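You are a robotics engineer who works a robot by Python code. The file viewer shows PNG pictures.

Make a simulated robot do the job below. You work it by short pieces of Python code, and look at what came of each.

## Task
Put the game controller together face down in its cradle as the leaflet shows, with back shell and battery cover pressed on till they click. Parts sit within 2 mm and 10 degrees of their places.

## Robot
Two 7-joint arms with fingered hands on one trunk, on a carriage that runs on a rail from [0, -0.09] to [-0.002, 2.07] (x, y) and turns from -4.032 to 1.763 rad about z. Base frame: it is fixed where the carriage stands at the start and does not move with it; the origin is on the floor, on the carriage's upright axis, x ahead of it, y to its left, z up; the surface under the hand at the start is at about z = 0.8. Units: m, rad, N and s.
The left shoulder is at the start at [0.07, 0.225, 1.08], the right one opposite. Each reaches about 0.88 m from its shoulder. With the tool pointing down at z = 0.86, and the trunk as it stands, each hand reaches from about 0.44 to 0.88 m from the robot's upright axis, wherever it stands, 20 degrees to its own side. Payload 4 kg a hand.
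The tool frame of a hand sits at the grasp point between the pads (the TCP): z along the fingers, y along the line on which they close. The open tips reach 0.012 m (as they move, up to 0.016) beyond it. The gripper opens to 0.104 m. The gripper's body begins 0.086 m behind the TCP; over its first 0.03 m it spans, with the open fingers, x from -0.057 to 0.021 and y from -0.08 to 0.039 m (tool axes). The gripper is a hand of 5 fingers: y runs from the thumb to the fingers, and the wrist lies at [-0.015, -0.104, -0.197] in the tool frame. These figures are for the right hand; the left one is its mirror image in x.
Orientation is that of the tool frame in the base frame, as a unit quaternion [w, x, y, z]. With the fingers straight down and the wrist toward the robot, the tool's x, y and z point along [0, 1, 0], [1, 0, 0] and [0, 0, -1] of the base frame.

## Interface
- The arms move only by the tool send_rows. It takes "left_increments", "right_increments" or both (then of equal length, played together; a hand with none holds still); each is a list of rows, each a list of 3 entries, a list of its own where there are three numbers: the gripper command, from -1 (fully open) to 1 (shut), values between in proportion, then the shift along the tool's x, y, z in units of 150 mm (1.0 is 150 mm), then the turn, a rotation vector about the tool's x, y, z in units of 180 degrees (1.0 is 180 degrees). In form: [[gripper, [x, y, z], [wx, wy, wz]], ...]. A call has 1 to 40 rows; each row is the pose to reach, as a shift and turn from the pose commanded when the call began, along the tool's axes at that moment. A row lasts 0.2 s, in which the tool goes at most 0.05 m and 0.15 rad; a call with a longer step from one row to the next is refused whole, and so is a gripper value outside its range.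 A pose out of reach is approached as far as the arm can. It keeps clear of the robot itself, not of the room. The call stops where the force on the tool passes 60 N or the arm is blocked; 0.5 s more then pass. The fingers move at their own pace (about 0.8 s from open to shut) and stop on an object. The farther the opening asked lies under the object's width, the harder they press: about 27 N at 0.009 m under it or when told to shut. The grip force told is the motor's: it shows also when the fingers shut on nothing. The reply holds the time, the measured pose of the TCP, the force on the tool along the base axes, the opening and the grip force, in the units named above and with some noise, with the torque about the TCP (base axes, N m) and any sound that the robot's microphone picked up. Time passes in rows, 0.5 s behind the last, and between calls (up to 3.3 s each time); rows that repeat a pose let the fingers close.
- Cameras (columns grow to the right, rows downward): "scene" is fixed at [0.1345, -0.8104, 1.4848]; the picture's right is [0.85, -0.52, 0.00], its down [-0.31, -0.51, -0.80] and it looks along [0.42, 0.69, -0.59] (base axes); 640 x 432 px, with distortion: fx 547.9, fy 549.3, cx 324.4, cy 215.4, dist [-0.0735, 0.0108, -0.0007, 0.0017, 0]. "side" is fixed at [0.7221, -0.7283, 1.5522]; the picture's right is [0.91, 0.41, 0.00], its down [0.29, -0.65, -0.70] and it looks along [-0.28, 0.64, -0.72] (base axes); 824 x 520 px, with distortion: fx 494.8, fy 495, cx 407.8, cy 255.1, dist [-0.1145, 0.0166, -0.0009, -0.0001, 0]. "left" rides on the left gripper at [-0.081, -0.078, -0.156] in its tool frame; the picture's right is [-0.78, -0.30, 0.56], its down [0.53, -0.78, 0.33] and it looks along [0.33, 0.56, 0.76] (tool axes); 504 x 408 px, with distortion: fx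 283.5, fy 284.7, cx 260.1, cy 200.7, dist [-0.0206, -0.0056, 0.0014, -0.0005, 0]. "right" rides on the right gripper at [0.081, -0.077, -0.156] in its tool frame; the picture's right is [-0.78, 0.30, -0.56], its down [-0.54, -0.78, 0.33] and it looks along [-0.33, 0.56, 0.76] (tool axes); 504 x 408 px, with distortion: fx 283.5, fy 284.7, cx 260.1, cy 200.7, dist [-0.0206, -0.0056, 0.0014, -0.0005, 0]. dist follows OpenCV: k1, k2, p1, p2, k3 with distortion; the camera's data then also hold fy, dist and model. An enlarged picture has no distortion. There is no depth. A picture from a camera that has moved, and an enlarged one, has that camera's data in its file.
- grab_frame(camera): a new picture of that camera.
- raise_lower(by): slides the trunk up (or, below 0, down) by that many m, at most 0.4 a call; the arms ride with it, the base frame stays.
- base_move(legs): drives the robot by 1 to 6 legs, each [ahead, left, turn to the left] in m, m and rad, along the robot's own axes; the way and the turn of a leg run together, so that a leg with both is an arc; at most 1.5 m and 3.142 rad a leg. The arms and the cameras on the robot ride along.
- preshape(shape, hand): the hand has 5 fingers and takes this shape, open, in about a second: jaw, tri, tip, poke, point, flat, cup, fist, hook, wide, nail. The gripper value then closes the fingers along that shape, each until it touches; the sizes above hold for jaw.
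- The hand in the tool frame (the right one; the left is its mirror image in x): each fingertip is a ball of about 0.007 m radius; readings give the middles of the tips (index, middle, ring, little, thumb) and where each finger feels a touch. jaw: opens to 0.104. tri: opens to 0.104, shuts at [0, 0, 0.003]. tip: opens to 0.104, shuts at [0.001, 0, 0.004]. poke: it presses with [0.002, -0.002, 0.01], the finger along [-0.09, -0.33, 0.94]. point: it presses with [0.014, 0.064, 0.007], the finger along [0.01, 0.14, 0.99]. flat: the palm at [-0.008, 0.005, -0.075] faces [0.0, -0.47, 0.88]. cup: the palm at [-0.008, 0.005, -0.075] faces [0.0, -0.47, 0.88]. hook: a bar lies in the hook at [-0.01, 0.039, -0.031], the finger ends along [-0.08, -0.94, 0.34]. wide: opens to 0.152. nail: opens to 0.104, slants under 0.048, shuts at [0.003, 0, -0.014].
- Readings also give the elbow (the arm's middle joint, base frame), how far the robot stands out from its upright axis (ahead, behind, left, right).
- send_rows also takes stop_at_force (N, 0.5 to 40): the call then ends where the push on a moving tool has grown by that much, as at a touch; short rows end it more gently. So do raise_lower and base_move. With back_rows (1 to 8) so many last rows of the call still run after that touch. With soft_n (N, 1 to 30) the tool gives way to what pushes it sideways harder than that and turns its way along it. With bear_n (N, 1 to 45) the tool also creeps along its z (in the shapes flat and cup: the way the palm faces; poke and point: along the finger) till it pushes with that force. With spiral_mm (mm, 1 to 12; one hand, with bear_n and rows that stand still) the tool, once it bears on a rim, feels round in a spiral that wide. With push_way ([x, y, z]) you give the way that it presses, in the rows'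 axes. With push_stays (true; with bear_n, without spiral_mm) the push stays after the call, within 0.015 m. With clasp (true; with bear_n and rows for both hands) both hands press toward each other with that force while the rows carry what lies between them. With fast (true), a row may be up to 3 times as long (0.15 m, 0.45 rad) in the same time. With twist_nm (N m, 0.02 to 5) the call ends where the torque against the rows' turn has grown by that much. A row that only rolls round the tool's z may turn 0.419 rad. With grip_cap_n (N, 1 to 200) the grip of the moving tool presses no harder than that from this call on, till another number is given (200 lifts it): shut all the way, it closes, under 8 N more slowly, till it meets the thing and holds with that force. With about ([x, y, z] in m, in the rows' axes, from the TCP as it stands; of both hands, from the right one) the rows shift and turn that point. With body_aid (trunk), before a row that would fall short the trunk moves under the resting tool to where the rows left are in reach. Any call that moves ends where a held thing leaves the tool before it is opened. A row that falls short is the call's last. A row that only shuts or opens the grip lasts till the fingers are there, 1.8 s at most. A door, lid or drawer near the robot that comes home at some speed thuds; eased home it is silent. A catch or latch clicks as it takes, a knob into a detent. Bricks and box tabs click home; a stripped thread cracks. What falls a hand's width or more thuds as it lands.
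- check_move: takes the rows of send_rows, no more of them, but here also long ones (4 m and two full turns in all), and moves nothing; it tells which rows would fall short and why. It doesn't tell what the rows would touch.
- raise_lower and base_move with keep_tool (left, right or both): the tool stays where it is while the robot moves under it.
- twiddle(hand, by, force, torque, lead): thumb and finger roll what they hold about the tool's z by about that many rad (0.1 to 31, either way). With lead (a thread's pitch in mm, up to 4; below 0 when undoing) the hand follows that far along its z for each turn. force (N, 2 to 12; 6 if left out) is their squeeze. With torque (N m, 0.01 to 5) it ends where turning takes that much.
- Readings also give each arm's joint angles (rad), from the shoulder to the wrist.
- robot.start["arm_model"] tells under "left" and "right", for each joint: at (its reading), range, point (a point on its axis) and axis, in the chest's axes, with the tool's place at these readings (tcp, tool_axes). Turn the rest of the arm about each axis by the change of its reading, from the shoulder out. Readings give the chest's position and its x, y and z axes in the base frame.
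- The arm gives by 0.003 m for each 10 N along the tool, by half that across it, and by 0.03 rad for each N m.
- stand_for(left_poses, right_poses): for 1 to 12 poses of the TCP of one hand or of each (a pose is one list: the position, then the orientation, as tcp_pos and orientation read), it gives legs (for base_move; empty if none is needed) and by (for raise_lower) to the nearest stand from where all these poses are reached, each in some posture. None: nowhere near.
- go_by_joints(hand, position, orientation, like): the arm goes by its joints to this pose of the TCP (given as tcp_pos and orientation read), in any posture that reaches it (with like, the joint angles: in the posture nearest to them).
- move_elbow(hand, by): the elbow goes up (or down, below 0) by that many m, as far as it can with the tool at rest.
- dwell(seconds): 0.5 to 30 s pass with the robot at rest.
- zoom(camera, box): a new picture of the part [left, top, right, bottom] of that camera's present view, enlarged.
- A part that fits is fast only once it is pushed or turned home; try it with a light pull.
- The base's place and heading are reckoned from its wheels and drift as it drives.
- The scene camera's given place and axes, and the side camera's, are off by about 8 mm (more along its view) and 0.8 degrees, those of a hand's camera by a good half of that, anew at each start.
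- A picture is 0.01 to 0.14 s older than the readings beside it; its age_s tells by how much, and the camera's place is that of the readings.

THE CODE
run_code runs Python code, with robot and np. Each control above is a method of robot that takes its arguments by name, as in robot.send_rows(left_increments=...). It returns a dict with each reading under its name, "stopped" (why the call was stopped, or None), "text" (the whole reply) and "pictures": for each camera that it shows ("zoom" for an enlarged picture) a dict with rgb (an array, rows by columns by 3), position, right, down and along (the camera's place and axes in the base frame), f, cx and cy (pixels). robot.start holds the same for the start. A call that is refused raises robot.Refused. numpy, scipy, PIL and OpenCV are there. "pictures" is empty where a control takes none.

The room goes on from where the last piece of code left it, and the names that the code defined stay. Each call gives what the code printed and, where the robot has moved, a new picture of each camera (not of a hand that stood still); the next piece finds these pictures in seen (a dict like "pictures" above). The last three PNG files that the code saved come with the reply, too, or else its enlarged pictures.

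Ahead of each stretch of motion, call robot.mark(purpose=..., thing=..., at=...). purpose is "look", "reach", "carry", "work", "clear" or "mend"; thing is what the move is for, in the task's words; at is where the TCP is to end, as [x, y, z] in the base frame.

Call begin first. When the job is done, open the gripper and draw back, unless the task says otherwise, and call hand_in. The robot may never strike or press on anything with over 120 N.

Request:
begin()

```text
The code runs in /workdir/runs/start0.
time_s: 0.0
left_tcp_pos: [0.5509, 0.1661, 1.0502]
left_orientation: [0.0, 0.707, 0.707, 0.0]
left_ft_force: [-0.3, -0.1, -0.2]
left_ft_torque: [-0.04, -0.01, 0.01]
left_opening: 0.1039
left_gripper_force: 0.1
left_shape: jaw
left_fingertips: [[-0.0061, 0.0593, 0.0034], [0.0111, 0.0588, 0.0038], [0.0281, 0.059, -0.0001], [0.0429, 0.0564, -0.0195], [0.0001, -0.0596, 0.0028]]
left_joint angles: [1.332, 0.564, -0.698, 1.913, 0.929, -2.011, 0.869]
left_elbow: [0.3592, 0.3979, 1.0245]
right_tcp_pos: [0.4707, -0.2855, 1.1521]
right_orientation: [0.0, 0.707, 0.707, 0.0]
right_ft_force: [-1.1, 0.6, 1.1]
right_ft_torque: [0.0, -0.01, 0.02]
right_opening: 0.1038
right_gripper_force: 0.1
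right_shape: jaw
right_fingertips: [[0.0061, 0.0583, 0.0033], [-0.0101, 0.0582, 0.0037], [-0.0282, 0.0586, -0.0001], [-0.043, 0.057, -0.0195], [0.0, -0.0595, 0.0025]]
right_joint angles: [-0.061, 2.278, 0.545, 1.937, 1.99, -1.141, 0.7]
right_elbow: [0.1017, -0.4747, 1.3065]
trunk travel left (down, up): [-0.575, 0.365]
robot x, y, heading: [-0.0008, 0.0034, -0.001]
stands out: [0.626, 0.228, 2.29, 0.558]
chest position: [-0.0003, 0.0006, 1.0803]
chest axes: [[1.0, 0.0, 0.0], [0.0, 1.0, 0.0], [0.0, 0.0, 1.0]]
at 0 s; pictures: scene, right, left, side
```

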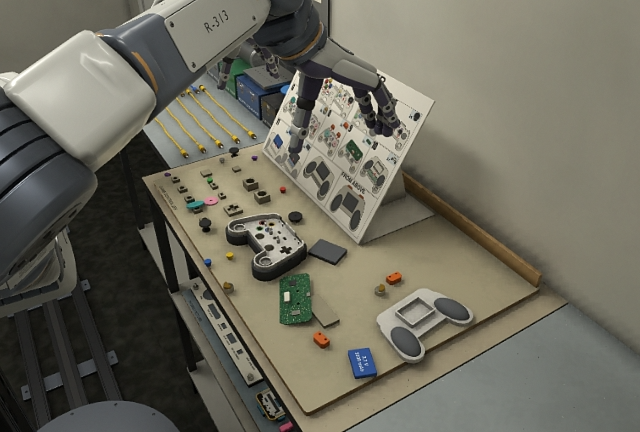

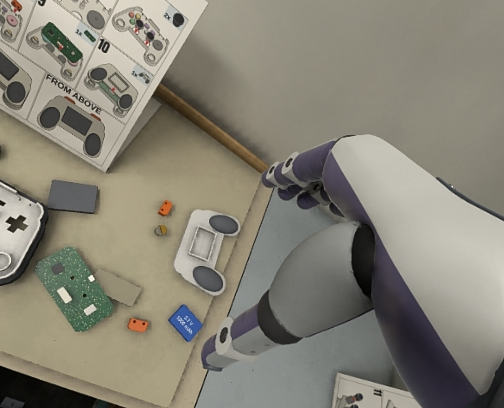

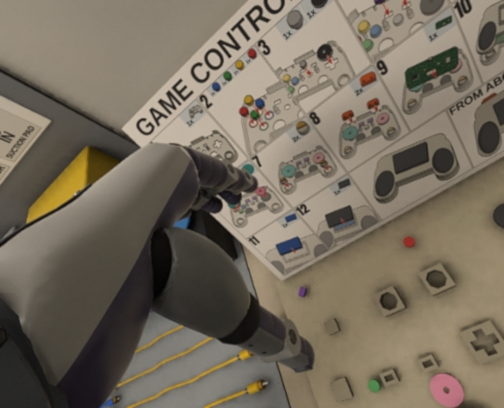

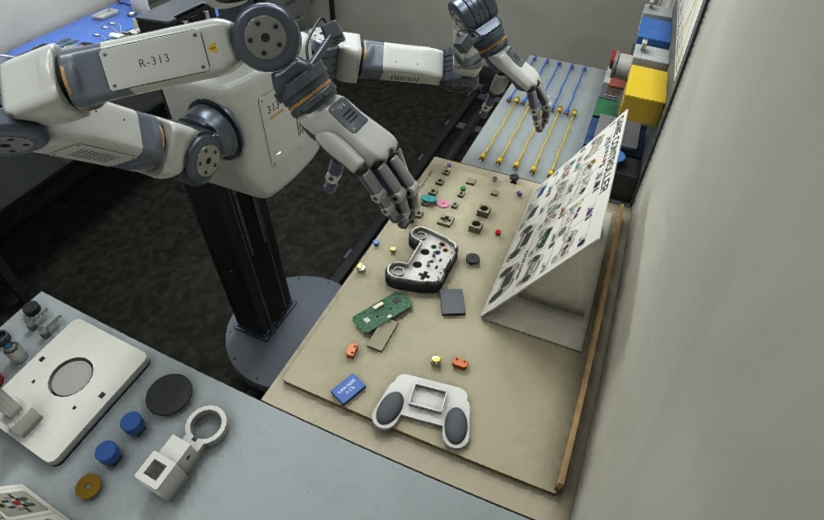

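```python
import numpy as np, cv2
from PIL import Image
print(robot.start.keys())
for k,v in robot.start['pictures'].items():
    print(k,{a:b for a,b in v.items() if a!='rgb'})
def save(p,name):
    Image.fromarray(p['rgb']).save(name)
def Z(cam,box,name=None):
    r=robot.zoom(camera=cam,box=box)
    p=r['pictures']['zoom']
    if name: save(p,name)
    return p
p=Z('left',[120,0,504,290],'a.png'); print(p['rgb'].shape,{a:b for a,b in p.items() if a!='rgb'})
p=Z('scene',[260,50,440,250],'b.png')
p=Z('right',[0,0,220,180],'c.png')
```

```text
dict_keys(['stopped', 'text', 'time_s', 'left_tcp_pos', 'left_orientation', 'left_ft_force', 'left_ft_torque', 'left_opening', 'left_gripper_force', 'left_shape', 'left_fingertips', 'left_joint angles', 'left_elbow', 'right_tcp_pos', 'right_orientation', 'right_ft_force', 'right_ft_torque', 'right_opening', 'right_gripper_force', 'right_shape', 'right_fingertips', 'right_joint angles', 'right_elbow', 'trunk travel left (down, up)', 'robot x, y, heading', 'stands out', 'chest position', 'chest axes', 'pictures', 'arm_model'])
scene {'position': array([ 0.1345, -0.8104,  1.4848]), 'right': array([ 0.8535, -0.5212,  0.    ]), 'down': array([-0.3096, -0.507 , -0.8044]), 'along': array([ 0.4193,  0.6865, -0.594 ]), 'f': 547.9, 'cx': 324.4, 'cy': 215.4, 'fy': 549.3, 'dist': array([-0.0735,  0.0108, -0.0007,  0.0017,  0.    ]), 'model': 'radial', 'age_s': 0.05}
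right {'position': array([ 0.3926, -0.2044,  1.3094]), 'right': array([ 0.2968, -0.7769,  0.5553]), 'down': array([-0.7778, -0.5341, -0.3315]), 'along': array([ 0.5541, -0.3336, -0.7627]), 'f': 283.5, 'cx': 260.1, 'cy': 200.7, 'fy': 284.7, 'dist': array([-0.0206, -0.0056,  0.0014, -0.0005,  0.    ]), 'model': 'radial', 'age_s': 0.041}
left {'position': array([0.4711, 0.0843, 1.2054]), 'right': array([-0.2958, -0.777 , -0.5556]), 'down': array([-0.7775,  0.5337, -0.3326]), 'along': array([ 0.555 ,  0.3336, -0.762 ]), 'f': 283.5, 'cx': 260.1, 'cy': 200.7, 'fy': 284.7, 'dist': array([-0.0206, -0.0056,  0.0014, -0.0005,  0.    ]), 'model': 'radial', 'age_s': 0.034}
side {'position': array([ 0.7221, -0.7283,  1.5522]), 'right': array([0.9143, 0.405 , 0.    ]), 'down': array([ 0.2897, -0.654 , -0.6989]), 'along': array([-0.2831,  0.639 , -0.7152]), 'f': 494.8, 'cx': 407.8, 'cy': 255.1, 'fy': 495.0, 'dist': array([-1.145e-01,  1.660e-02, -9.000e-04, -1.000e-04,  0.000e+00]), 'model': 'radial', 'age_s': 0.051}
(408, 504, 3) {'position': array([0.4711, 0.0843, 1.2054]), 'right': array([-0.2958, -0.777 , -0.5556]), 'down': array([-0.7775,  0.5337, -0.3326]), 'along': array([ 0.555 ,  0.3336, -0.762 ]), 'f': 359.5, 'cx': 181.2, 'cy': 279.1, 'age_s': 0.034}
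at 0 s; pictures: a.png, b.png, c.png
```

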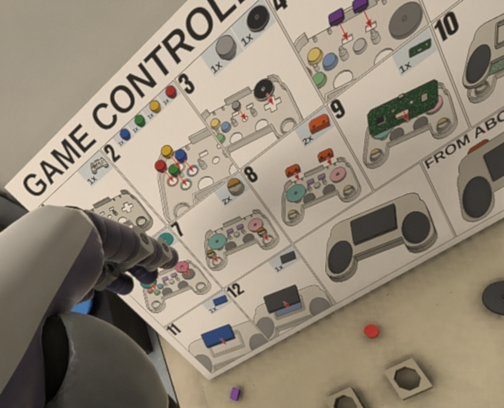

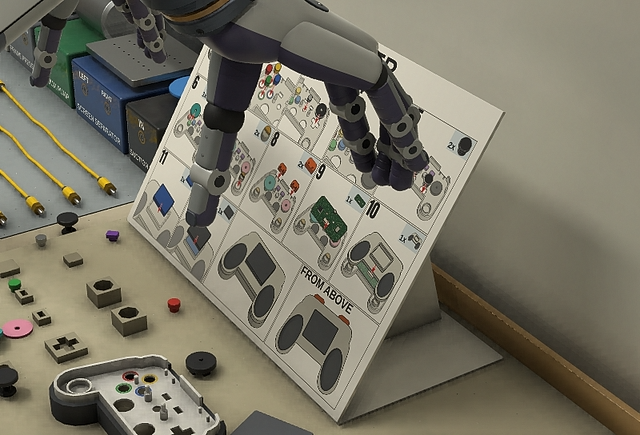

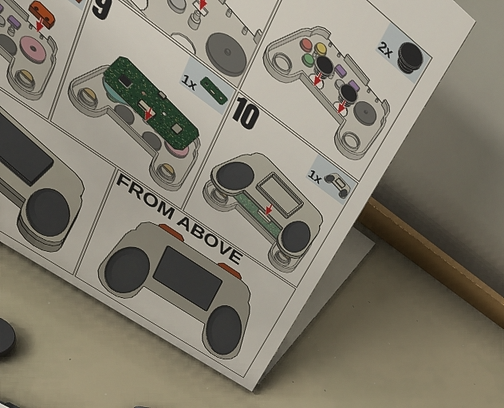

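```python
p=Z('left',[180,40,300,160],'a.png')
p=Z('left',[260,0,380,100],'b.png')
p=Z('left',[320,0,440,90],'c.png')
```

```text
at 0 s; pictures: a.png, b.png, c.png
```

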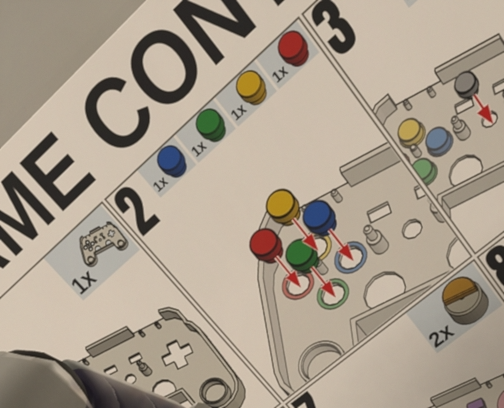

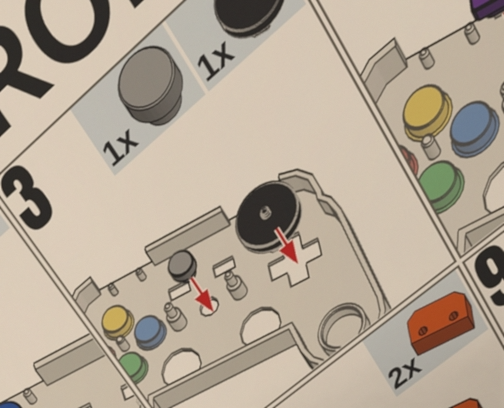

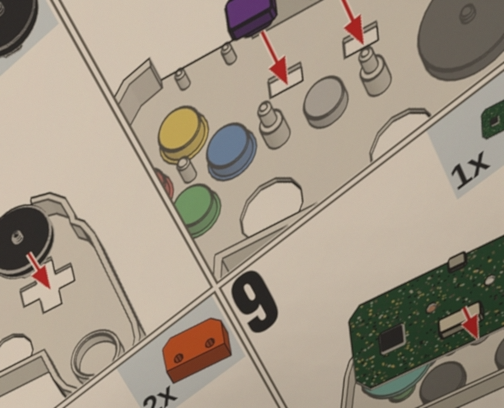

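```python
p=Z('left',[220,110,350,230],'a.png')
p=Z('left',[320,60,420,165],'b.png')
p=Z('left',[250,170,380,280],'c.png')
```

```text
at 0 s; pictures: a.png, b.png, c.png
```

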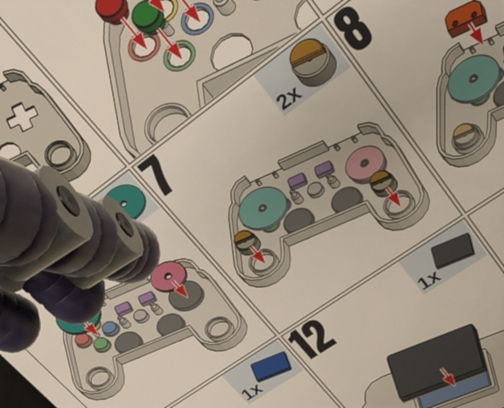

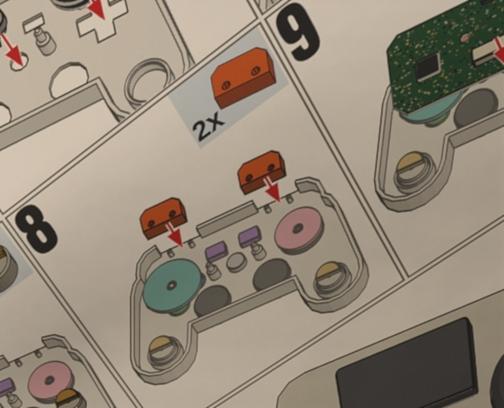

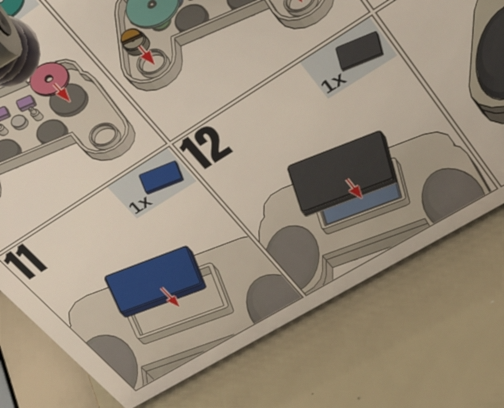

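```python
p=Z('scene',[150,135,300,245],'a.png')
p=Z('scene',[190,195,350,305],'b.png')
p=Z('side',[400,150,540,250],'c.png')
```

```text
at 0 s; pictures: a.png, b.png, c.png
```

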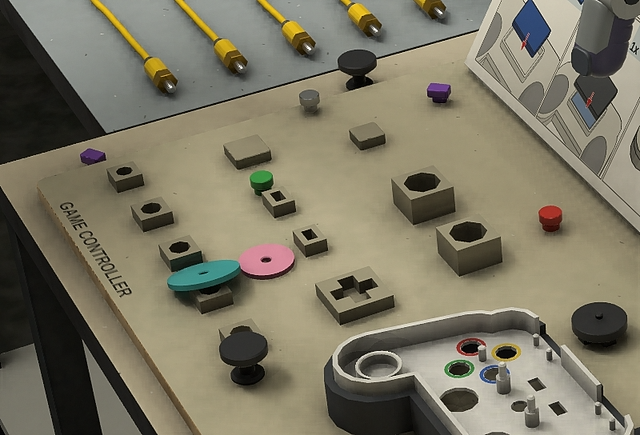

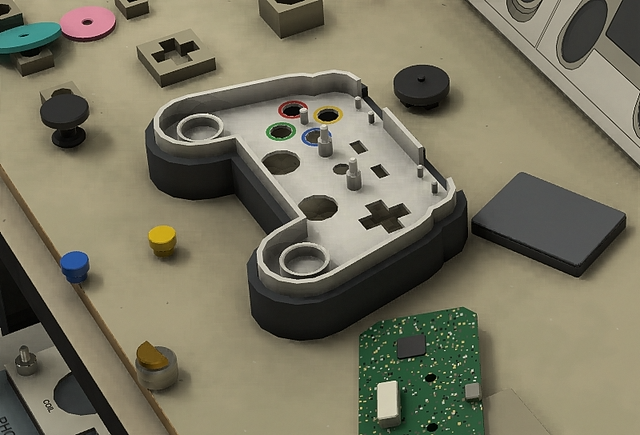

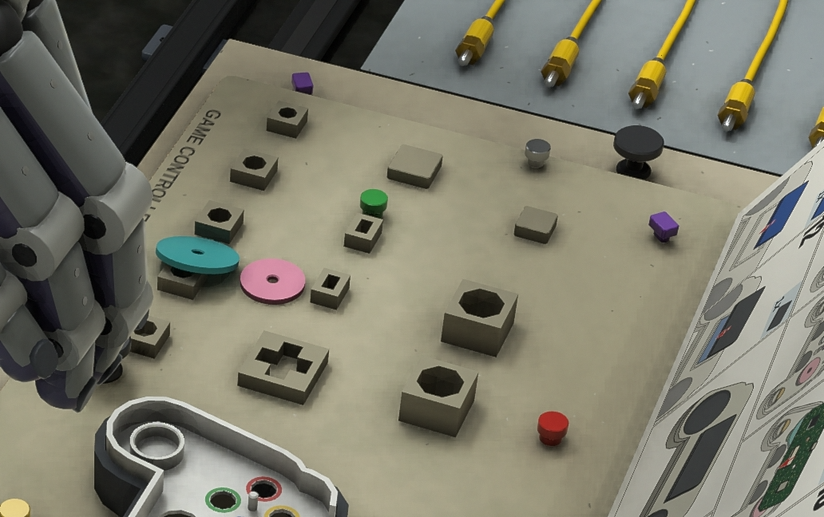

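```python
p=Z('side',[330,270,490,400],'a.png')
p=Z('side',[330,350,490,455],'b.png')
p=Z('side',[345,215,495,310],'c.png')
```

```text
at 0 s; pictures: a.png, b.png, c.png
```

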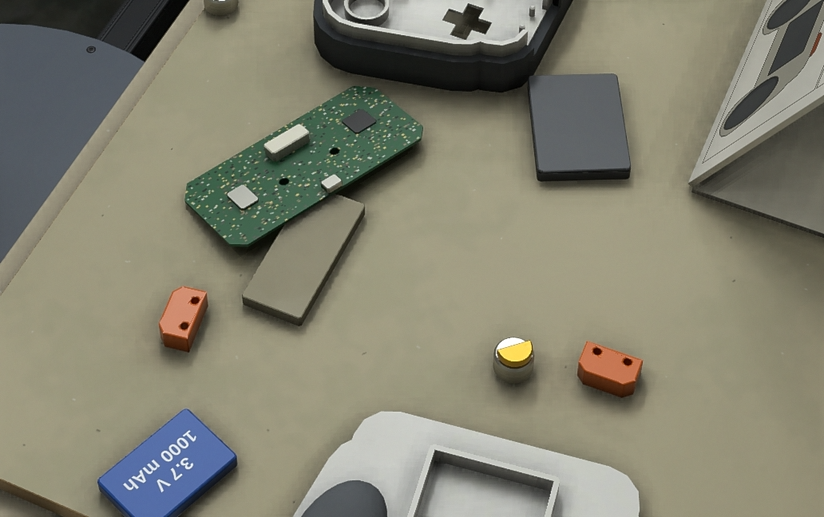

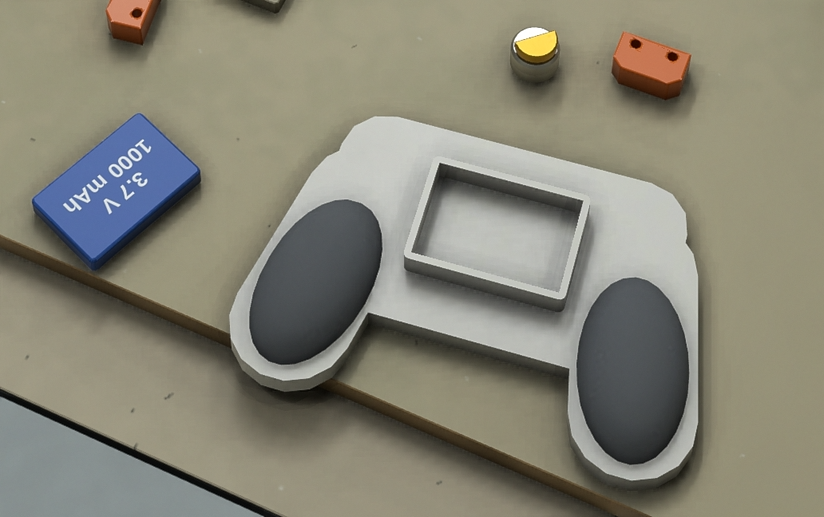

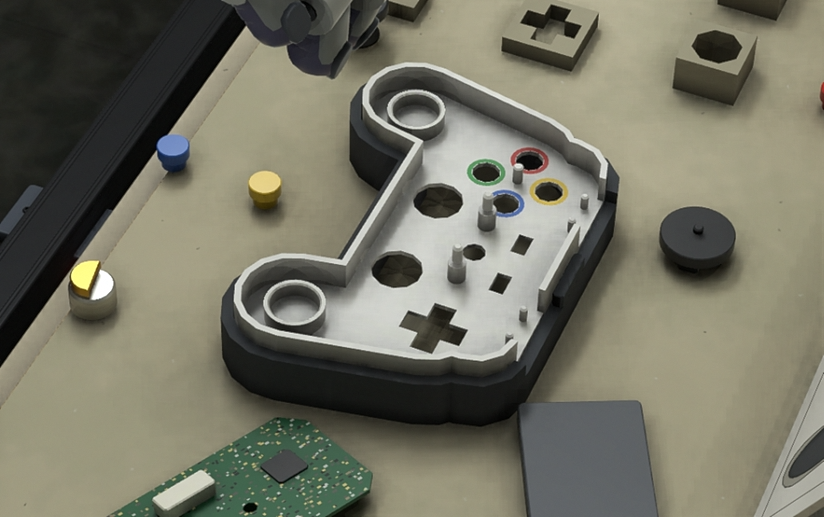

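```python
p=Z('right',[20,235,150,345],'a.png')
p=Z('right',[140,190,260,305],'b.png')
p=Z('right',[0,165,130,290],'c.png')
```

```text
at 0 s; pictures: a.png, b.png, c.png
```

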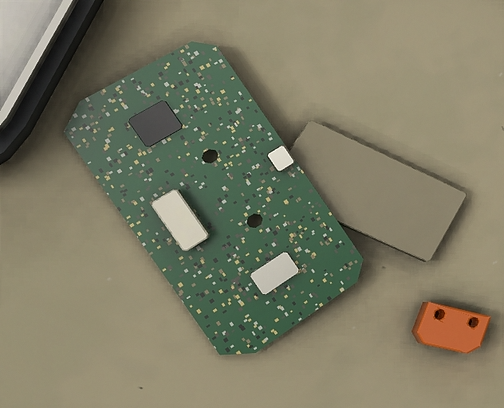

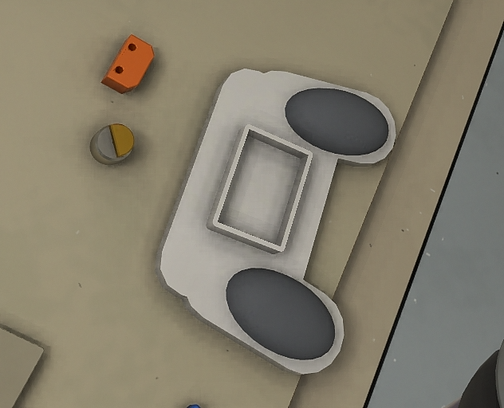

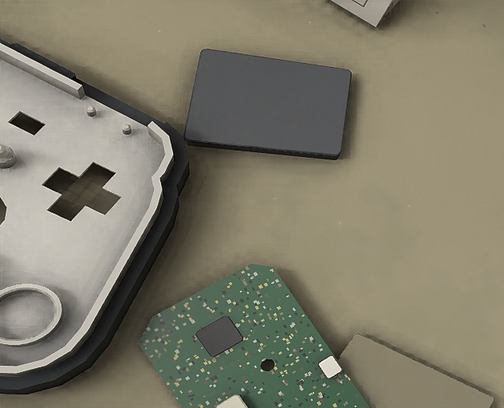

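```python
p=Z('right',[105,0,195,75],'a.png')
p=Z('right',[15,5,105,85],'b.png')
p=Z('right',[70,50,160,125],'c.png')
```

```text
at 0 s; pictures: a.png, b.png, c.png
```

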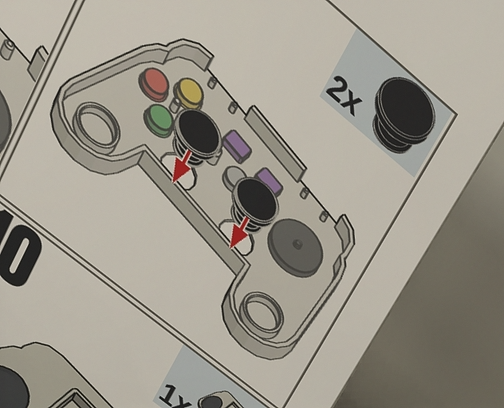

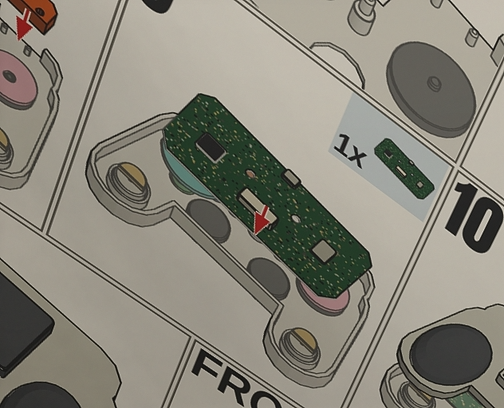

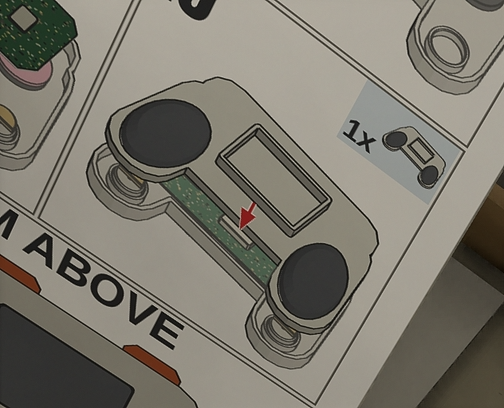

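```python
import numpy as np, cv2, pickle, time
from PIL import Image, ImageDraw
from scipy.spatial.transform import Rotation as Rot
from scipy.optimize import least_squares
np.set_printoptions(precision=4,suppress=True,linewidth=160)
SZ={'scene':(640,432),'side':(824,520),'left':(504,408),'right':(504,408)}
def camR(p): 
    R=np.array([p['right'],p['down'],p['along']],float)
    U,_,Vt=np.linalg.svd(R); return U@Vt
def proj(p,X):
    X=np.atleast_2d(np.array(X,float))
    c=(X-p['position'])@camR(p).T
    x=c[:,0]/c[:,2]; y=c[:,1]/c[:,2]
    if 'dist' in p:
        k1,k2,p1,p2,k3=p['dist']; r2=x*x+y*y
        d=1+k1*r2+k2*r2*r2+k3*r2**3
        x,y=x*d+2*p1*x*y+p2*(r2+2*x*x), y*d+p1*(r2+2*y*y)+2*p2*x*y
    return np.stack([p['f']*x+p['cx'],p.get('fy',p['f'])*y+p['cy']],1)
def ray(p,u,v):
    if 'dist' in p:
        K=np.array([[p['f'],0,p['cx']],[0,p.get('fy',p['f']),p['cy']],[0,0,1]])
        x,y=cv2.undistortPoints(np.array([[[u,v]]],float),K,np.array(p['dist']))[0,0]
    else: x,y=(u-p['cx'])/p['f'],(v-p['cy'])/p.get('fy',p['f'])
    d=camR(p).T@np.array([x,y,1.]); return d/np.linalg.norm(d)
def onz(p,u,v,z):
    d=ray(p,u,v); return p['position']+d*(z-p['position'][2])/d[2]
def tri(obs):
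    A=np.zeros((3,3));b=np.zeros(3)
    for p,u,v in obs:
        d=ray(p,u,v);M=np.eye(3)-np.outer(d,d);A+=M;b+=M@p['position']
    X=np.linalg.solve(A,b)
    return X,[float(np.linalg.norm(np.cross(X-p['position'],ray(p,u,v)))) for p,u,v in obs]
def mosaic(cam,box,zf=6):
    W,H=SZ[cam]; w,h=W/zf,H/zf
    l,t,r,b=box
    nx=max(1,int(np.ceil((r-l-w)/(w*0.85)))+1); ny=max(1,int(np.ceil((b-t-h)/(h*0.85)))+1)
    tiles=[]
    for y in np.linspace(t,max(t,b-h),ny):
        for x in np.linspace(l,max(l,r-w),nx):
            tiles.append(robot.zoom(camera=cam,box=[float(x),float(y),float(min(W,x+w)),float(min(H,y+h))])['pictures']['zoom'])
    f=np.median([q['f'] for q in tiles])
    xs=[];ys=[]
    for q in tiles:
        xs+= [(0-q['cx'])/q['f'],(W-1-q['cx'])/q['f']]; ys+=[(0-q['cy'])/q['f'],(H-1-q['cy'])/q['f']]
    cx=-min(xs)*f; cy=-min(ys)*f; WW=int(max(xs)*f+cx); HH=int(max(ys)*f+cy)
    acc=np.zeros((HH,WW,3),np.float32); wt=np.zeros((HH,WW),np.float32)
    yy,xx=np.mgrid[0:H,0:W]; w0=(np.minimum(np.minimum(xx,W-1-xx),np.minimum(yy,H-1-yy)).clip(0,30)).astype(np.float32)
    for q in tiles:
        s=f/q['f']; M=np.array([[s,0,cx-s*q['cx']],[0,s,cy-s*q['cy']]])
        ww=cv2.warpAffine(w0,M,(WW,HH)); acc+=cv2.warpAffine(q['rgb'].astype(np.float32),M,(WW,HH),flags=cv2.INTER_CUBIC)*ww[...,None]; wt+=ww
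    img=(acc/np.maximum(wt,1e-3)[...,None]).clip(0,255).astype(np.uint8)
    o={k:np.mean([q[k] for q in tiles],0) for k in ['position','right','down','along']}
    o.update(rgb=img,f=f,cx=cx,cy=cy,cam=cam,n=len(tiles),spread=np.std([q['position'] for q in tiles],0))
    return o
t0=time.time()
M0={}
M0['scene']=mosaic('scene',[135,135,490,400])
M0['side']=mosaic('side',[320,150,540,455])
M0['right']=mosaic('right',[0,150,260,350])
M0['left']=mosaic('left',[280,190,504,408])
print(time.time()-t0)
for k,v in M0.items(): print(k,v['rgb'].shape,v['f'],v['n'],v['spread'],v['position'])
def ortho(p,x0,x1,y0,y1,z,res=0.0005,grid=0.02):
    # image up = +x, left = +y
    xs=np.arange(x1,x0,-res); ys=np.arange(y1,y0,-res)
    X,Y=np.meshgrid(xs,ys,indexing='ij')
    uv=proj(p,np.stack([X.ravel(),Y.ravel(),np.full(X.size,z)],1)).reshape(X.shape+(2,)).astype(np.float32)
    im=cv2.remap(p['rgb'],uv[...,0],uv[...,1],cv2.INTER_CUBIC)
    if grid:
        for gx in np.arange(np.ceil(x0/grid)*grid,x1,grid):
            r=int(round((x1-gx)/res)); cv2.line(im,(0,r),(8,r),(255,255,0),1); cv2.putText(im,'%.3f'%gx,(10,r+4),0,0.35,(255,255,0),1)
        for gy in np.arange(np.ceil(y0/grid)*grid,y1,grid):
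            c=int(round((y1-gy)/res)); cv2.line(im,(c,0),(c,8),(255,255,0),1); cv2.putText(im,'%.2f'%gy,(c-14,20),0,0.33,(255,255,0),1)
    return im
Image.fromarray(ortho(M0['scene'],0.38,0.78,-0.40,0.32,0.805,0.0006,0.04)).save('a.png')
Image.fromarray(ortho(M0['side'],0.38,0.78,-0.40,0.32,0.805,0.0006,0.04)).save('b.png')
a=ortho(M0['right'],0.38,0.78,-0.40,0.32,0.805,0.0006,0.04); b=ortho(M0['left'],0.38,0.78,-0.40,0.32,0.805,0.0006,0.04)
Image.fromarray(np.maximum(a,b)).save('c.png')
```

```text
26.62894296646118
scene (1595, 2144, 3) 3253.3999999999996 20 [0. 0. 0.] [ 0.1345 -0.8104  1.4848]
side (1835, 1353, 3) 2907.8 8 [0. 0. 0.] [ 0.7221 -0.7283  1.5522]
right (1216, 1575, 3) 1668.1 16 [0. 0. 0.] [ 0.3926 -0.2044  1.3094]
left (1316, 1361, 3) 1650.5 12 [0. 0. 0.] [0.4711 0.0843 1.2054]
at 0 s; pictures: a.png, b.png, c.png
```

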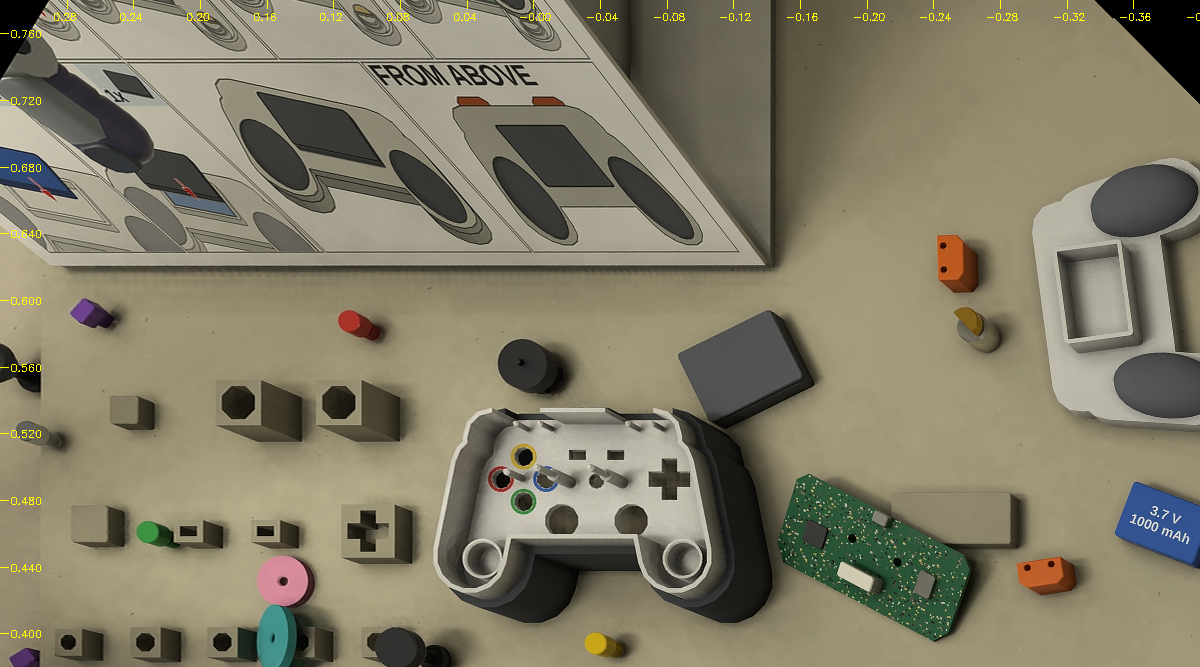

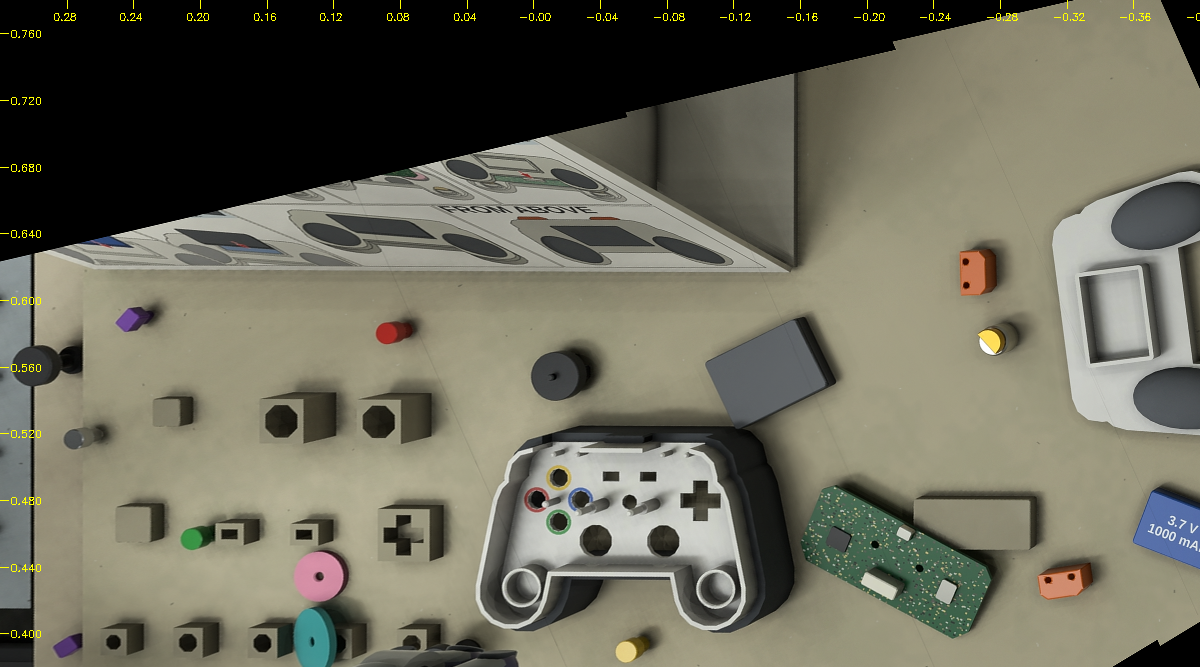

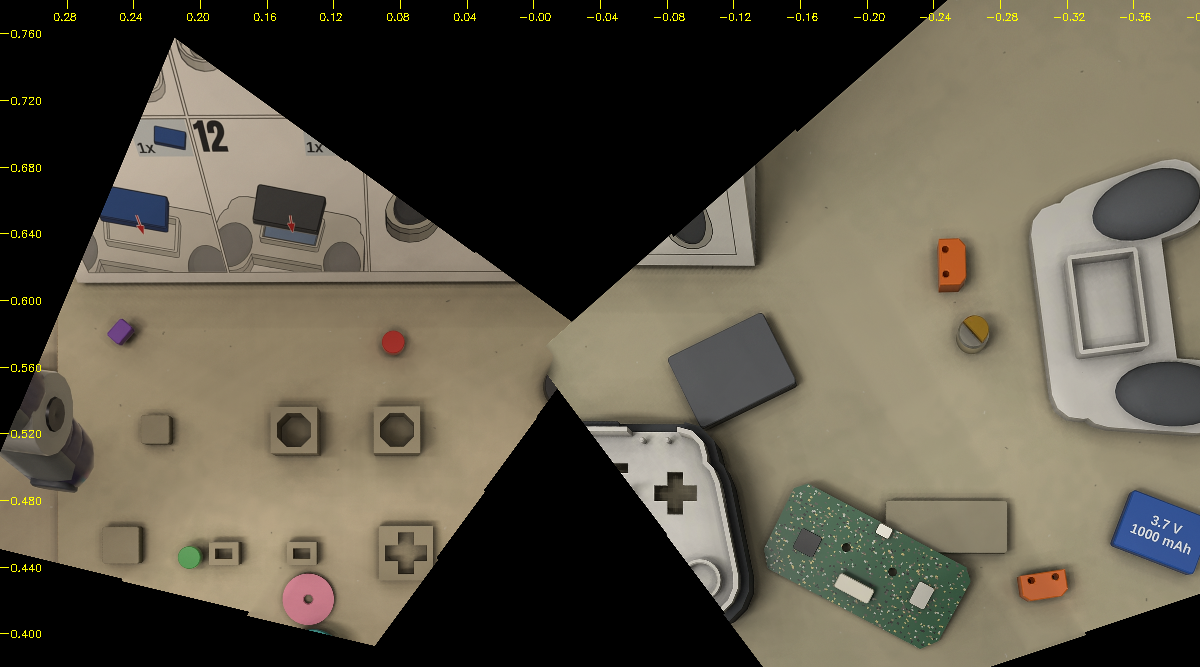

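```python
import pprint; pprint.pprint(robot.start['arm_model'])
print([m for m in dir(robot) if not m.startswith('_')])
r=robot.grab_frame(camera='right'); print(r['text']); print(r.keys())
Image.fromarray(ortho(M0['scene'],0.30,0.62,-0.12,0.34,0.805,0.0004,0.02)).save('a.png')
Image.fromarray(ortho(M0['side'],0.30,0.62,-0.12,0.34,0.805,0.0004,0.02)).save('b.png')
Image.fromarray(M0['scene']['rgb'][0:1000,0:1300]).save('c.png')
```

```text
{'left': {'at': [1.33204, 0.56426, -0.69848, 1.91218, 0.92782, -2.0101, 0.869],
          'axis': [[0.0, -1.0, 0.0],
                   [0.2365, 0.0, 0.9716],
                   [-0.821, -0.5348, 0.1998],
                   [0.2458, -0.647, -0.7217],
                   [-0.2106, 0.6911, -0.6914],
                   [-0.6098, -0.6456, -0.4596],
                   [-0.6019, 0.0001, 0.7986]],
          'point': [[0.07, 0.155, 0.0],
                    [0.07, 0.225, 0.0],
                    [0.1537, 0.2795, -0.0204],
                    [0.3594, 0.396, -0.0547],
                    [0.3999, 0.3316, 0.0168],
                    [0.4457, 0.1812, 0.1672],
                    [0.4789, 0.1812, 0.1233]],
          'range': [[-1.15192, 2.96706],
                    [-0.40143, 2.56563],
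                    [-2.56563, 2.56563],
                    [0.03491, 2.51327],
                    [-2.86234, 2.86234],
                    [-2.00713, 2.00713],
                    [-3.00197, 3.00197]],
          'slides': [False, False, False, False, False, False, False],
          'tcp': [0.5502, 0.1662, -0.03],
          'tool_axes': [[0.0, 1.0, -0.0001],
                        [1.0, 0.0, 0.0001],
                        [0.0001, -0.0001, -1.0]]},
 'right': {'at': [-0.06144,
                  2.27818,
                  0.54402,
                  1.93732,
                  1.98985,
                  -1.14075,
                  0.70058],
           'axis': [[0.0, -1.0, 0.0],
                    [-0.9981, 0.0, 0.0614],
                    [0.0399, -0.7601, 0.6486],
                    [-0.4767, 0.556, 0.6809],
                    [0.8055, 0.5864, 0.0851],
                    [0.5155, -0.7643, 0.3874],
                    [0.6015, 0.0007, -0.7989]],
           'point': [[0.07, -0.155, 0.0],
                     [0.07, -0.225, 0.0],
                     [0.0741, -0.3025, 0.0662],
                     [0.1011, -0.4767, 0.2273],
                     [0.1906, -0.4284, 0.2506],
                     [0.3659, -0.3008, 0.2691],
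                     [0.399, -0.3008, 0.2252]],
           'range': [[-1.15192, 2.96706],
                     [-0.40143, 2.56563],
                     [-2.56563, 2.56563],
                     [0.03491, 2.51327],
                     [-2.86234, 2.86234],
                     [-2.00713, 2.00713],
                     [-3.00197, 3.00197]],
           'slides': [False, False, False, False, False, False, False],
           'tcp': [0.4703, -0.2857, 0.0718],
           'tool_axes': [[-0.0006, 1.0, 0.0004],
                         [1.0, 0.0006, -0.0004],
                         [-0.0004, 0.0004, -1.0]]}}
['Refused', 'start']
taken
dict_keys(['stopped', 'text', 'taken', 'pictures'])
at 0 s; pictures: a.png, b.png, c.png
```

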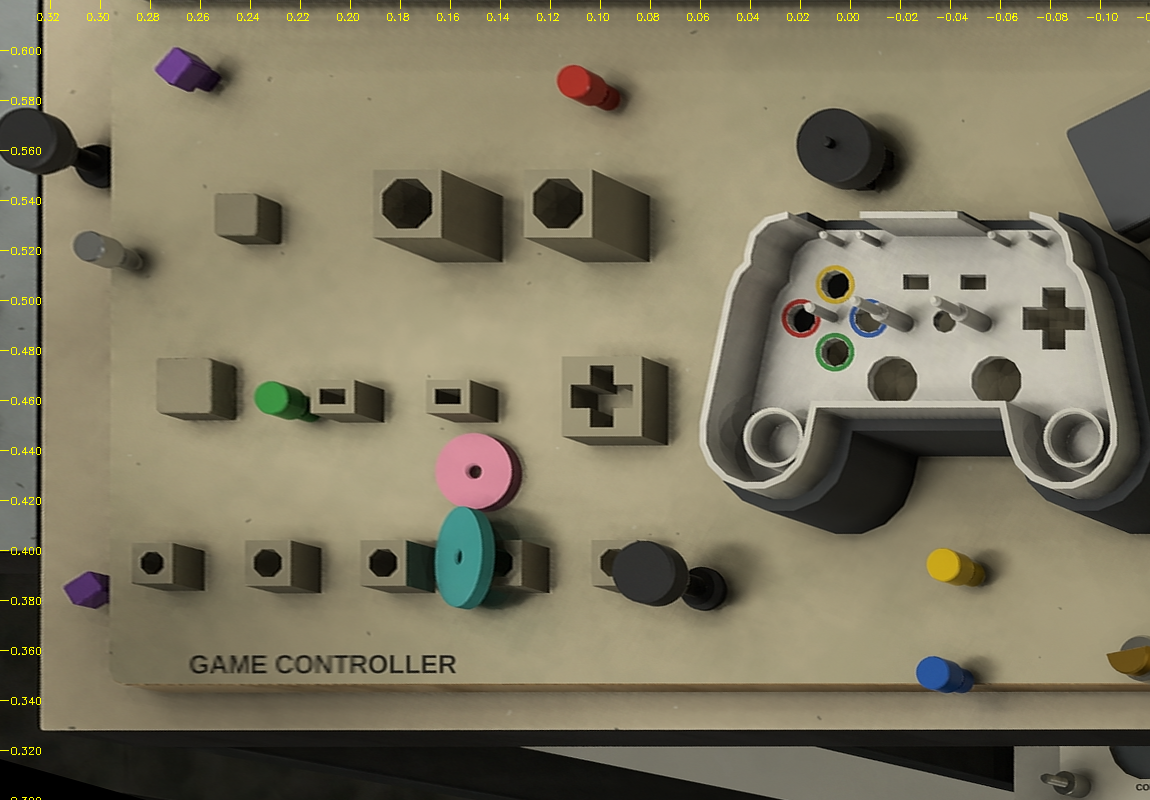

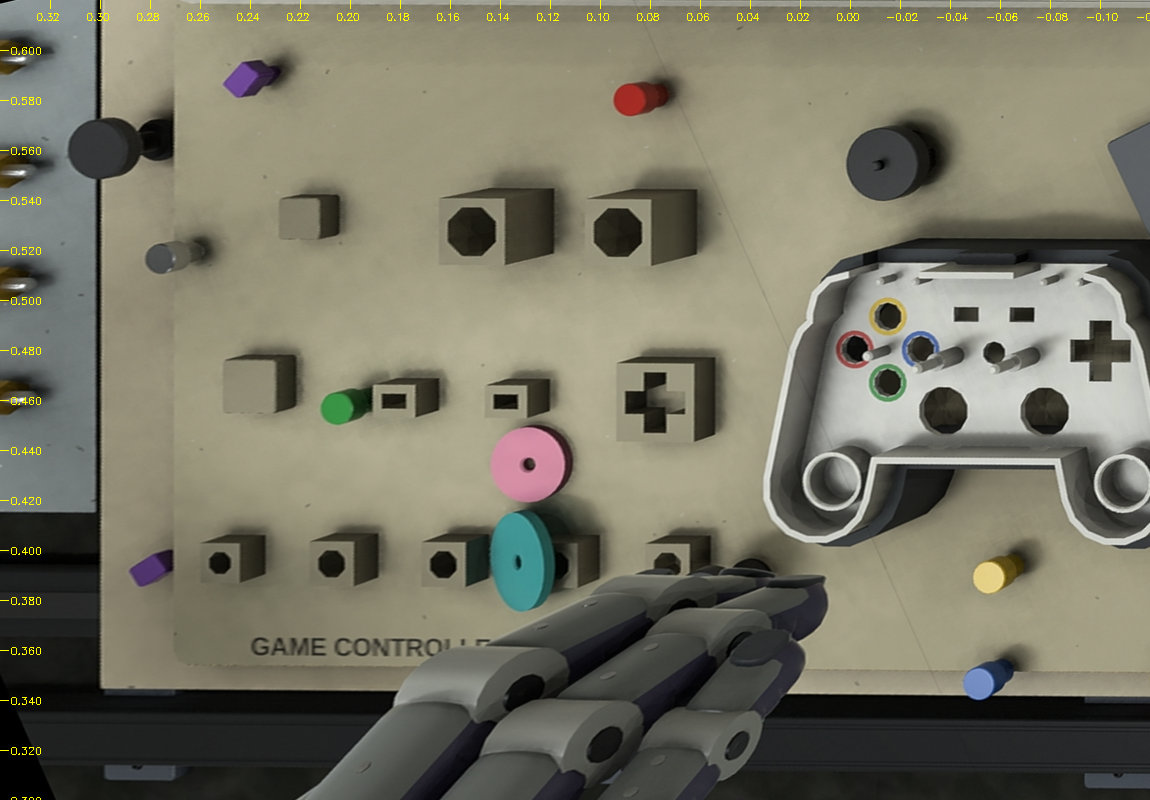

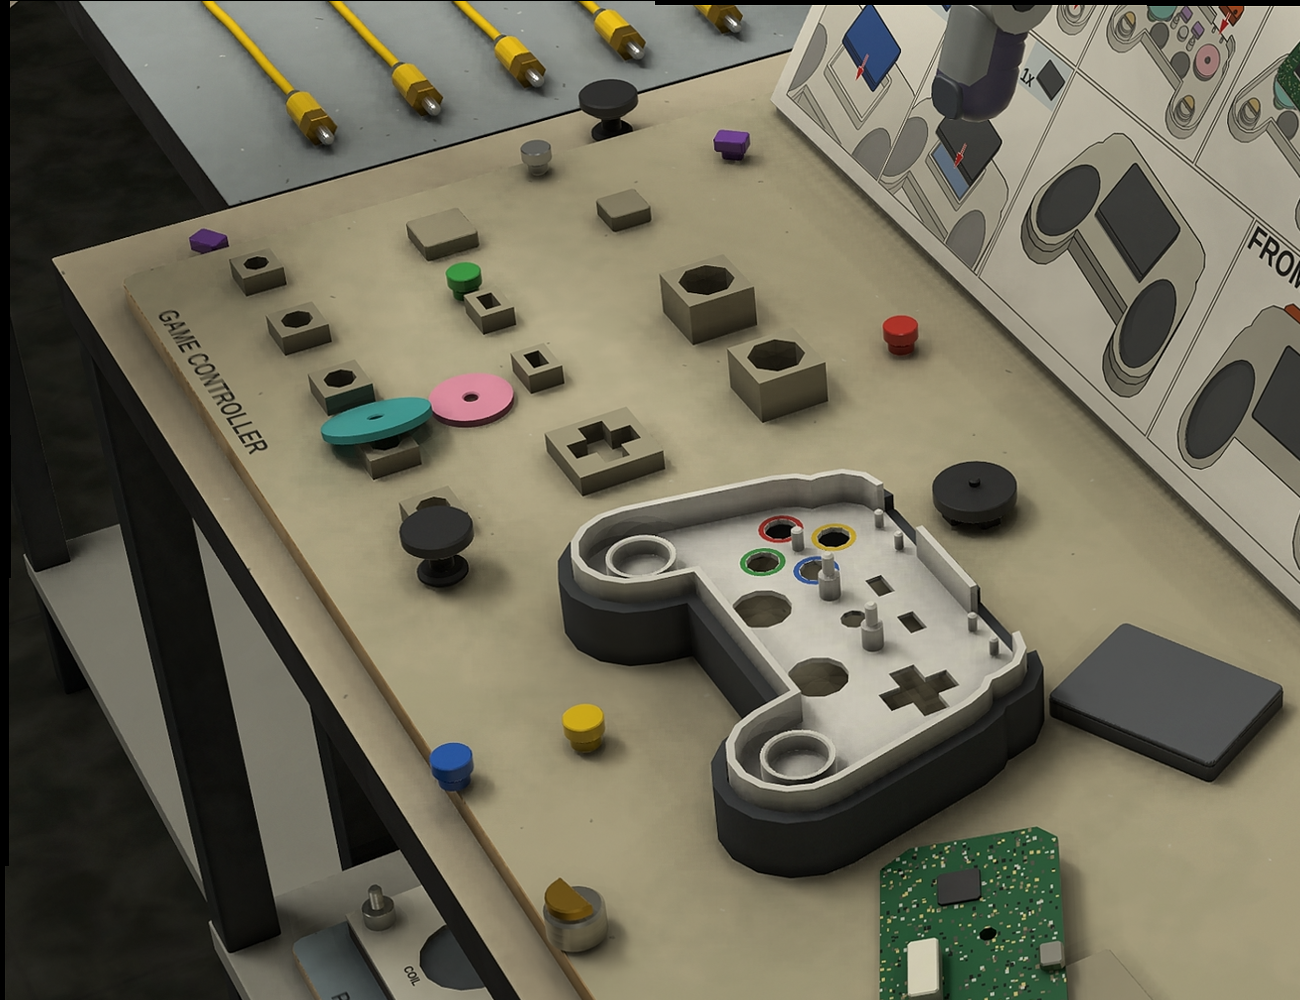

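```python
VIEWS={}   # name -> picture dict with 'cam'
OBS={}     # (view,pt) -> (u,v,sigma_px)
for k in M0: VIEWS[k+'0']=M0[k]
CAL={c:np.zeros(6) for c in SZ}; VOFF={}; PTS={}
def corr(p,cal=None,voff=None):
    if p.get('corrected'): return p
    c=CAL[p['cam']] if cal is None else cal
    if voff is None: voff=VOFF.get(p.get('name'),np.zeros(6))
    R=camR(p); q=dict(p)
    R2=Rot.from_rotvec(c[:3]+voff[:3]).as_matrix()@R
    q['position']=p['position']+R.T@(c[3:]+voff[3:]); q['right'],q['down'],q['along']=R2; q['corrected']=True
    return q
for k,v in VIEWS.items(): v['name']=k
def addo(view,pt,X,sig=0.0005,raw=False):
    p=VIEWS[view] if raw else corr(VIEWS[view]); u,v=proj(p,X)[0]
    OBS[(view,pt)]=(u,v,sig*p['f']/np.linalg.norm(np.array(X)-p['position']))
picks={'scene0':dict(pink=(283,581),oct1=(238,402),oct2=(337,402),red=(351,321),green=(148,531),purple1=(86,312),pcbh1=(852,538),pcbh2=(897,562),o1a=(943,245),o1b=(944,269),o2a=(1027,567),o2b=(1051,564),cross=(669,479),cov1=(769,310),cov2=(678,355),hy=(524,456),hg=(523,501),hr=(501,479),s1=(562,520),s2=(631,520),yel=(595,643),teal=(272,638),h1=(68,642),h2=(145,642)),
'side0':dict(pink=(319,576),oct1=(281,421),oct2=(379,421),red=(388,333),green=(193,538),purple1=(129,320),pcbh1=(875,544),pcbh2=(919,568),o1a=(965,261),o1b=(966,285),o2a=(1048,580),o2b=(1071,576),cross=(700,500),cov1=(803,317),cov2=(706,363),hy=(559,477),hg=(559,521),hr=(537,499),s1=(596,541),s2=(663,541),yel=(626,650),teal=(312,641),h1=(113,642),h2=(188,642)),
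'left0':dict(pink=(308,599),oct1=(293,430),oct2=(397,430),red=(393,342),green=(189,557),purple1=(120,331)),
'right0':dict(pcbh1=(846,547),pcbh2=(892,571),o1a=(945,249),o1b=(946,274),o2a=(1031,580),o2b=(1055,577),cross=(675,493),cov1=(763,313),cov2=(668,360))}
for v,d in picks.items():
    for n,(c,r_) in d.items(): addo(v,n,[0.78-r_*0.0006,0.32-c*0.0006,0.805],0.0007,raw=True)
from scipy.sparse import lil_matrix
EXTRA=[]  # extra residual functions f(cal,pts)->array
def BA(verbose=True,vs=(0.0003,0.0002)):
    cams=list(SZ); vn=sorted({v for v,_ in OBS if VIEWS[v]['cam'] in('left','right')})
    cnt={}
    for v,n in OBS: cnt[n]=cnt.get(n,0)+1
    pn=[n for n in cnt if cnt[n]>=2]
    for n in pn:
        if n not in PTS: PTS[n]=tri([(corr(VIEWS[v]),o[0],o[1]) for (v,m),o in OBS.items() if m==n])[0]
    x0=np.concatenate([CAL[c] for c in cams]+[VOFF.get(v,np.zeros(6)) for v in vn]+[PTS[n] for n in pn])
    byv={}
    for (v,n),o in OBS.items():
        if n in pn: byv.setdefault(v,[]).append((pn.index(n),)+tuple(o))
    byv={v:np.array(a) for v,a in byv.items()}
    def unpack(x):
        return {c:x[6*i:6*i+6] for i,c in enumerate(cams)},{v:x[24+6*i:30+6*i] for i,v in enumerate(vn)},x[24+6*len(vn):].reshape(-1,3)
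    def res(x,det=False):
        cal,vo,P=unpack(x); r=[];D={}
        for v,a in byv.items():
            p=corr(VIEWS[v],cal[VIEWS[v]['cam']],vo.get(v,np.zeros(6)))
            e=(proj(p,P[a[:,0].astype(int)])-a[:,1:3])/a[:,3:4]
            if det: D[v]={pn[int(i)]:ee for i,ee in zip(a[:,0],e)}
            n=np.linalg.norm(e,axis=1,keepdims=True); r.append((e/(1+(n/2.5)**2)**0.25).ravel())
        for c in cams:
            s=1 if c in('scene','side') else 0.55
            r.append(cal[c]/(s*np.array([0.009,0.009,0.009,0.005,0.005,0.009])))
        for v in vn: r.append(vo[v]/np.array([vs[0]]*3+[vs[1]]*3))
        for f in EXTRA: r.append(np.ravel(f(cal,dict(zip(pn,P)))))
        return D if det else np.concatenate(r)
    s=least_squares(res,x0,x_scale=0.001,method='lm')
    cal,vo,P=unpack(s.x); CAL.update(cal); VOFF.update(vo); PTS.update(dict(zip(pn,P)))
    C=np.linalg.inv(s.jac.T@s.jac); sd=np.sqrt(np.diag(C))
    D=res(s.x,True)
    if verbose:
        for i,c in enumerate(cams): print(c,'rot mrad',(CAL[c][:3]*1e3).round(1),'t mm',(CAL[c][3:]*1e3).round(2),'sd',(sd[6*i:6*i+6]*1e3).round(1))
        for v,d in D.items():
            e=np.array(list(d.values())); print(v,len(e),'rms %.2f'%np.sqrt((e**2).mean()),'bad',[(n,ee.round(1)) for n,ee in d.items() if np.linalg.norm(ee)>3], (VOFF[v]*1e3).round(2) if v in VOFF else '')
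        print('pt sd mm',(np.median(sd[24+6*len(vn):].reshape(-1,3),0)*1e3).round(2))
    return D
BA()
for n,x in PTS.items(): print(n,x)
```

```text
scene rot mrad [-2.4  0.3 -0.8] t mm [-3.37 -0.49  5.74] sd [4.  3.5 4.6 3.5 3.9 5.8]
side rot mrad [-11.9   3.2   4.2] t mm [ 0.71 -4.19  1.79] sd [4.3 4.  4.4 3.8 3.7 5.5]
left rot mrad [-0.5  4.  -0.9] t mm [-3.68 -0.57  2.85] sd [4.5 4.6 4.  2.4 2.4 3.9]
right rot mrad [ 4.8 -3.9  6. ] t mm [2.22 4.23 8.35] sd [4.  4.2 3.7 2.3 2.2 2.9]
scene0 24 rms 0.35 bad [] 
side0 24 rms 0.63 bad [('cov1', array([ 1.2, -3.9]))] 
left0 6 rms 0.16 bad [] [-0.    0.01 -0.   -0.02 -0.    0.  ]
right0 9 rms 0.20 bad [] [ 0.02 -0.01  0.02  0.01  0.02  0.01]
pt sd mm [2.85 2.86 4.92]
pink [0.4261 0.1385 0.8181]
oct1 [0.5226 0.145  0.832 ]
oct2 [0.5226 0.0869 0.8322]
red [0.5737 0.089  0.8252]
green [0.4511 0.205  0.8265]
purple1 [0.5801 0.2453 0.8245]
pcbh1 [ 0.4494 -0.1989  0.8206]
pcbh2 [ 0.4355 -0.2253  0.8206]
o1a [ 0.6184 -0.2551  0.8242]
o1b [ 0.6043 -0.2557  0.8242]
o2a [ 0.4304 -0.3045  0.8243]
o2b [ 0.4323 -0.3181  0.8238]
cross [ 0.4782 -0.1035  0.8317]
cov1 [ 0.5834 -0.1513  0.8197]
cov2 [ 0.5562 -0.0971  0.8207]
hy [ 0.4912 -0.0206  0.8323]
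hg [ 0.4653 -0.0203  0.8323]
hr [ 0.4781 -0.0073  0.8321]
s1 [ 0.4541 -0.0432  0.8329]
s2 [ 0.4543 -0.0824  0.8324]
yel [ 0.3865 -0.0533  0.8248]
teal [0.3897 0.1357 0.8245]
h1 [0.3878 0.2561 0.824 ]
h2 [0.3879 0.2117 0.8234]
at 0 s; pictures: none, as the robot has not moved
```

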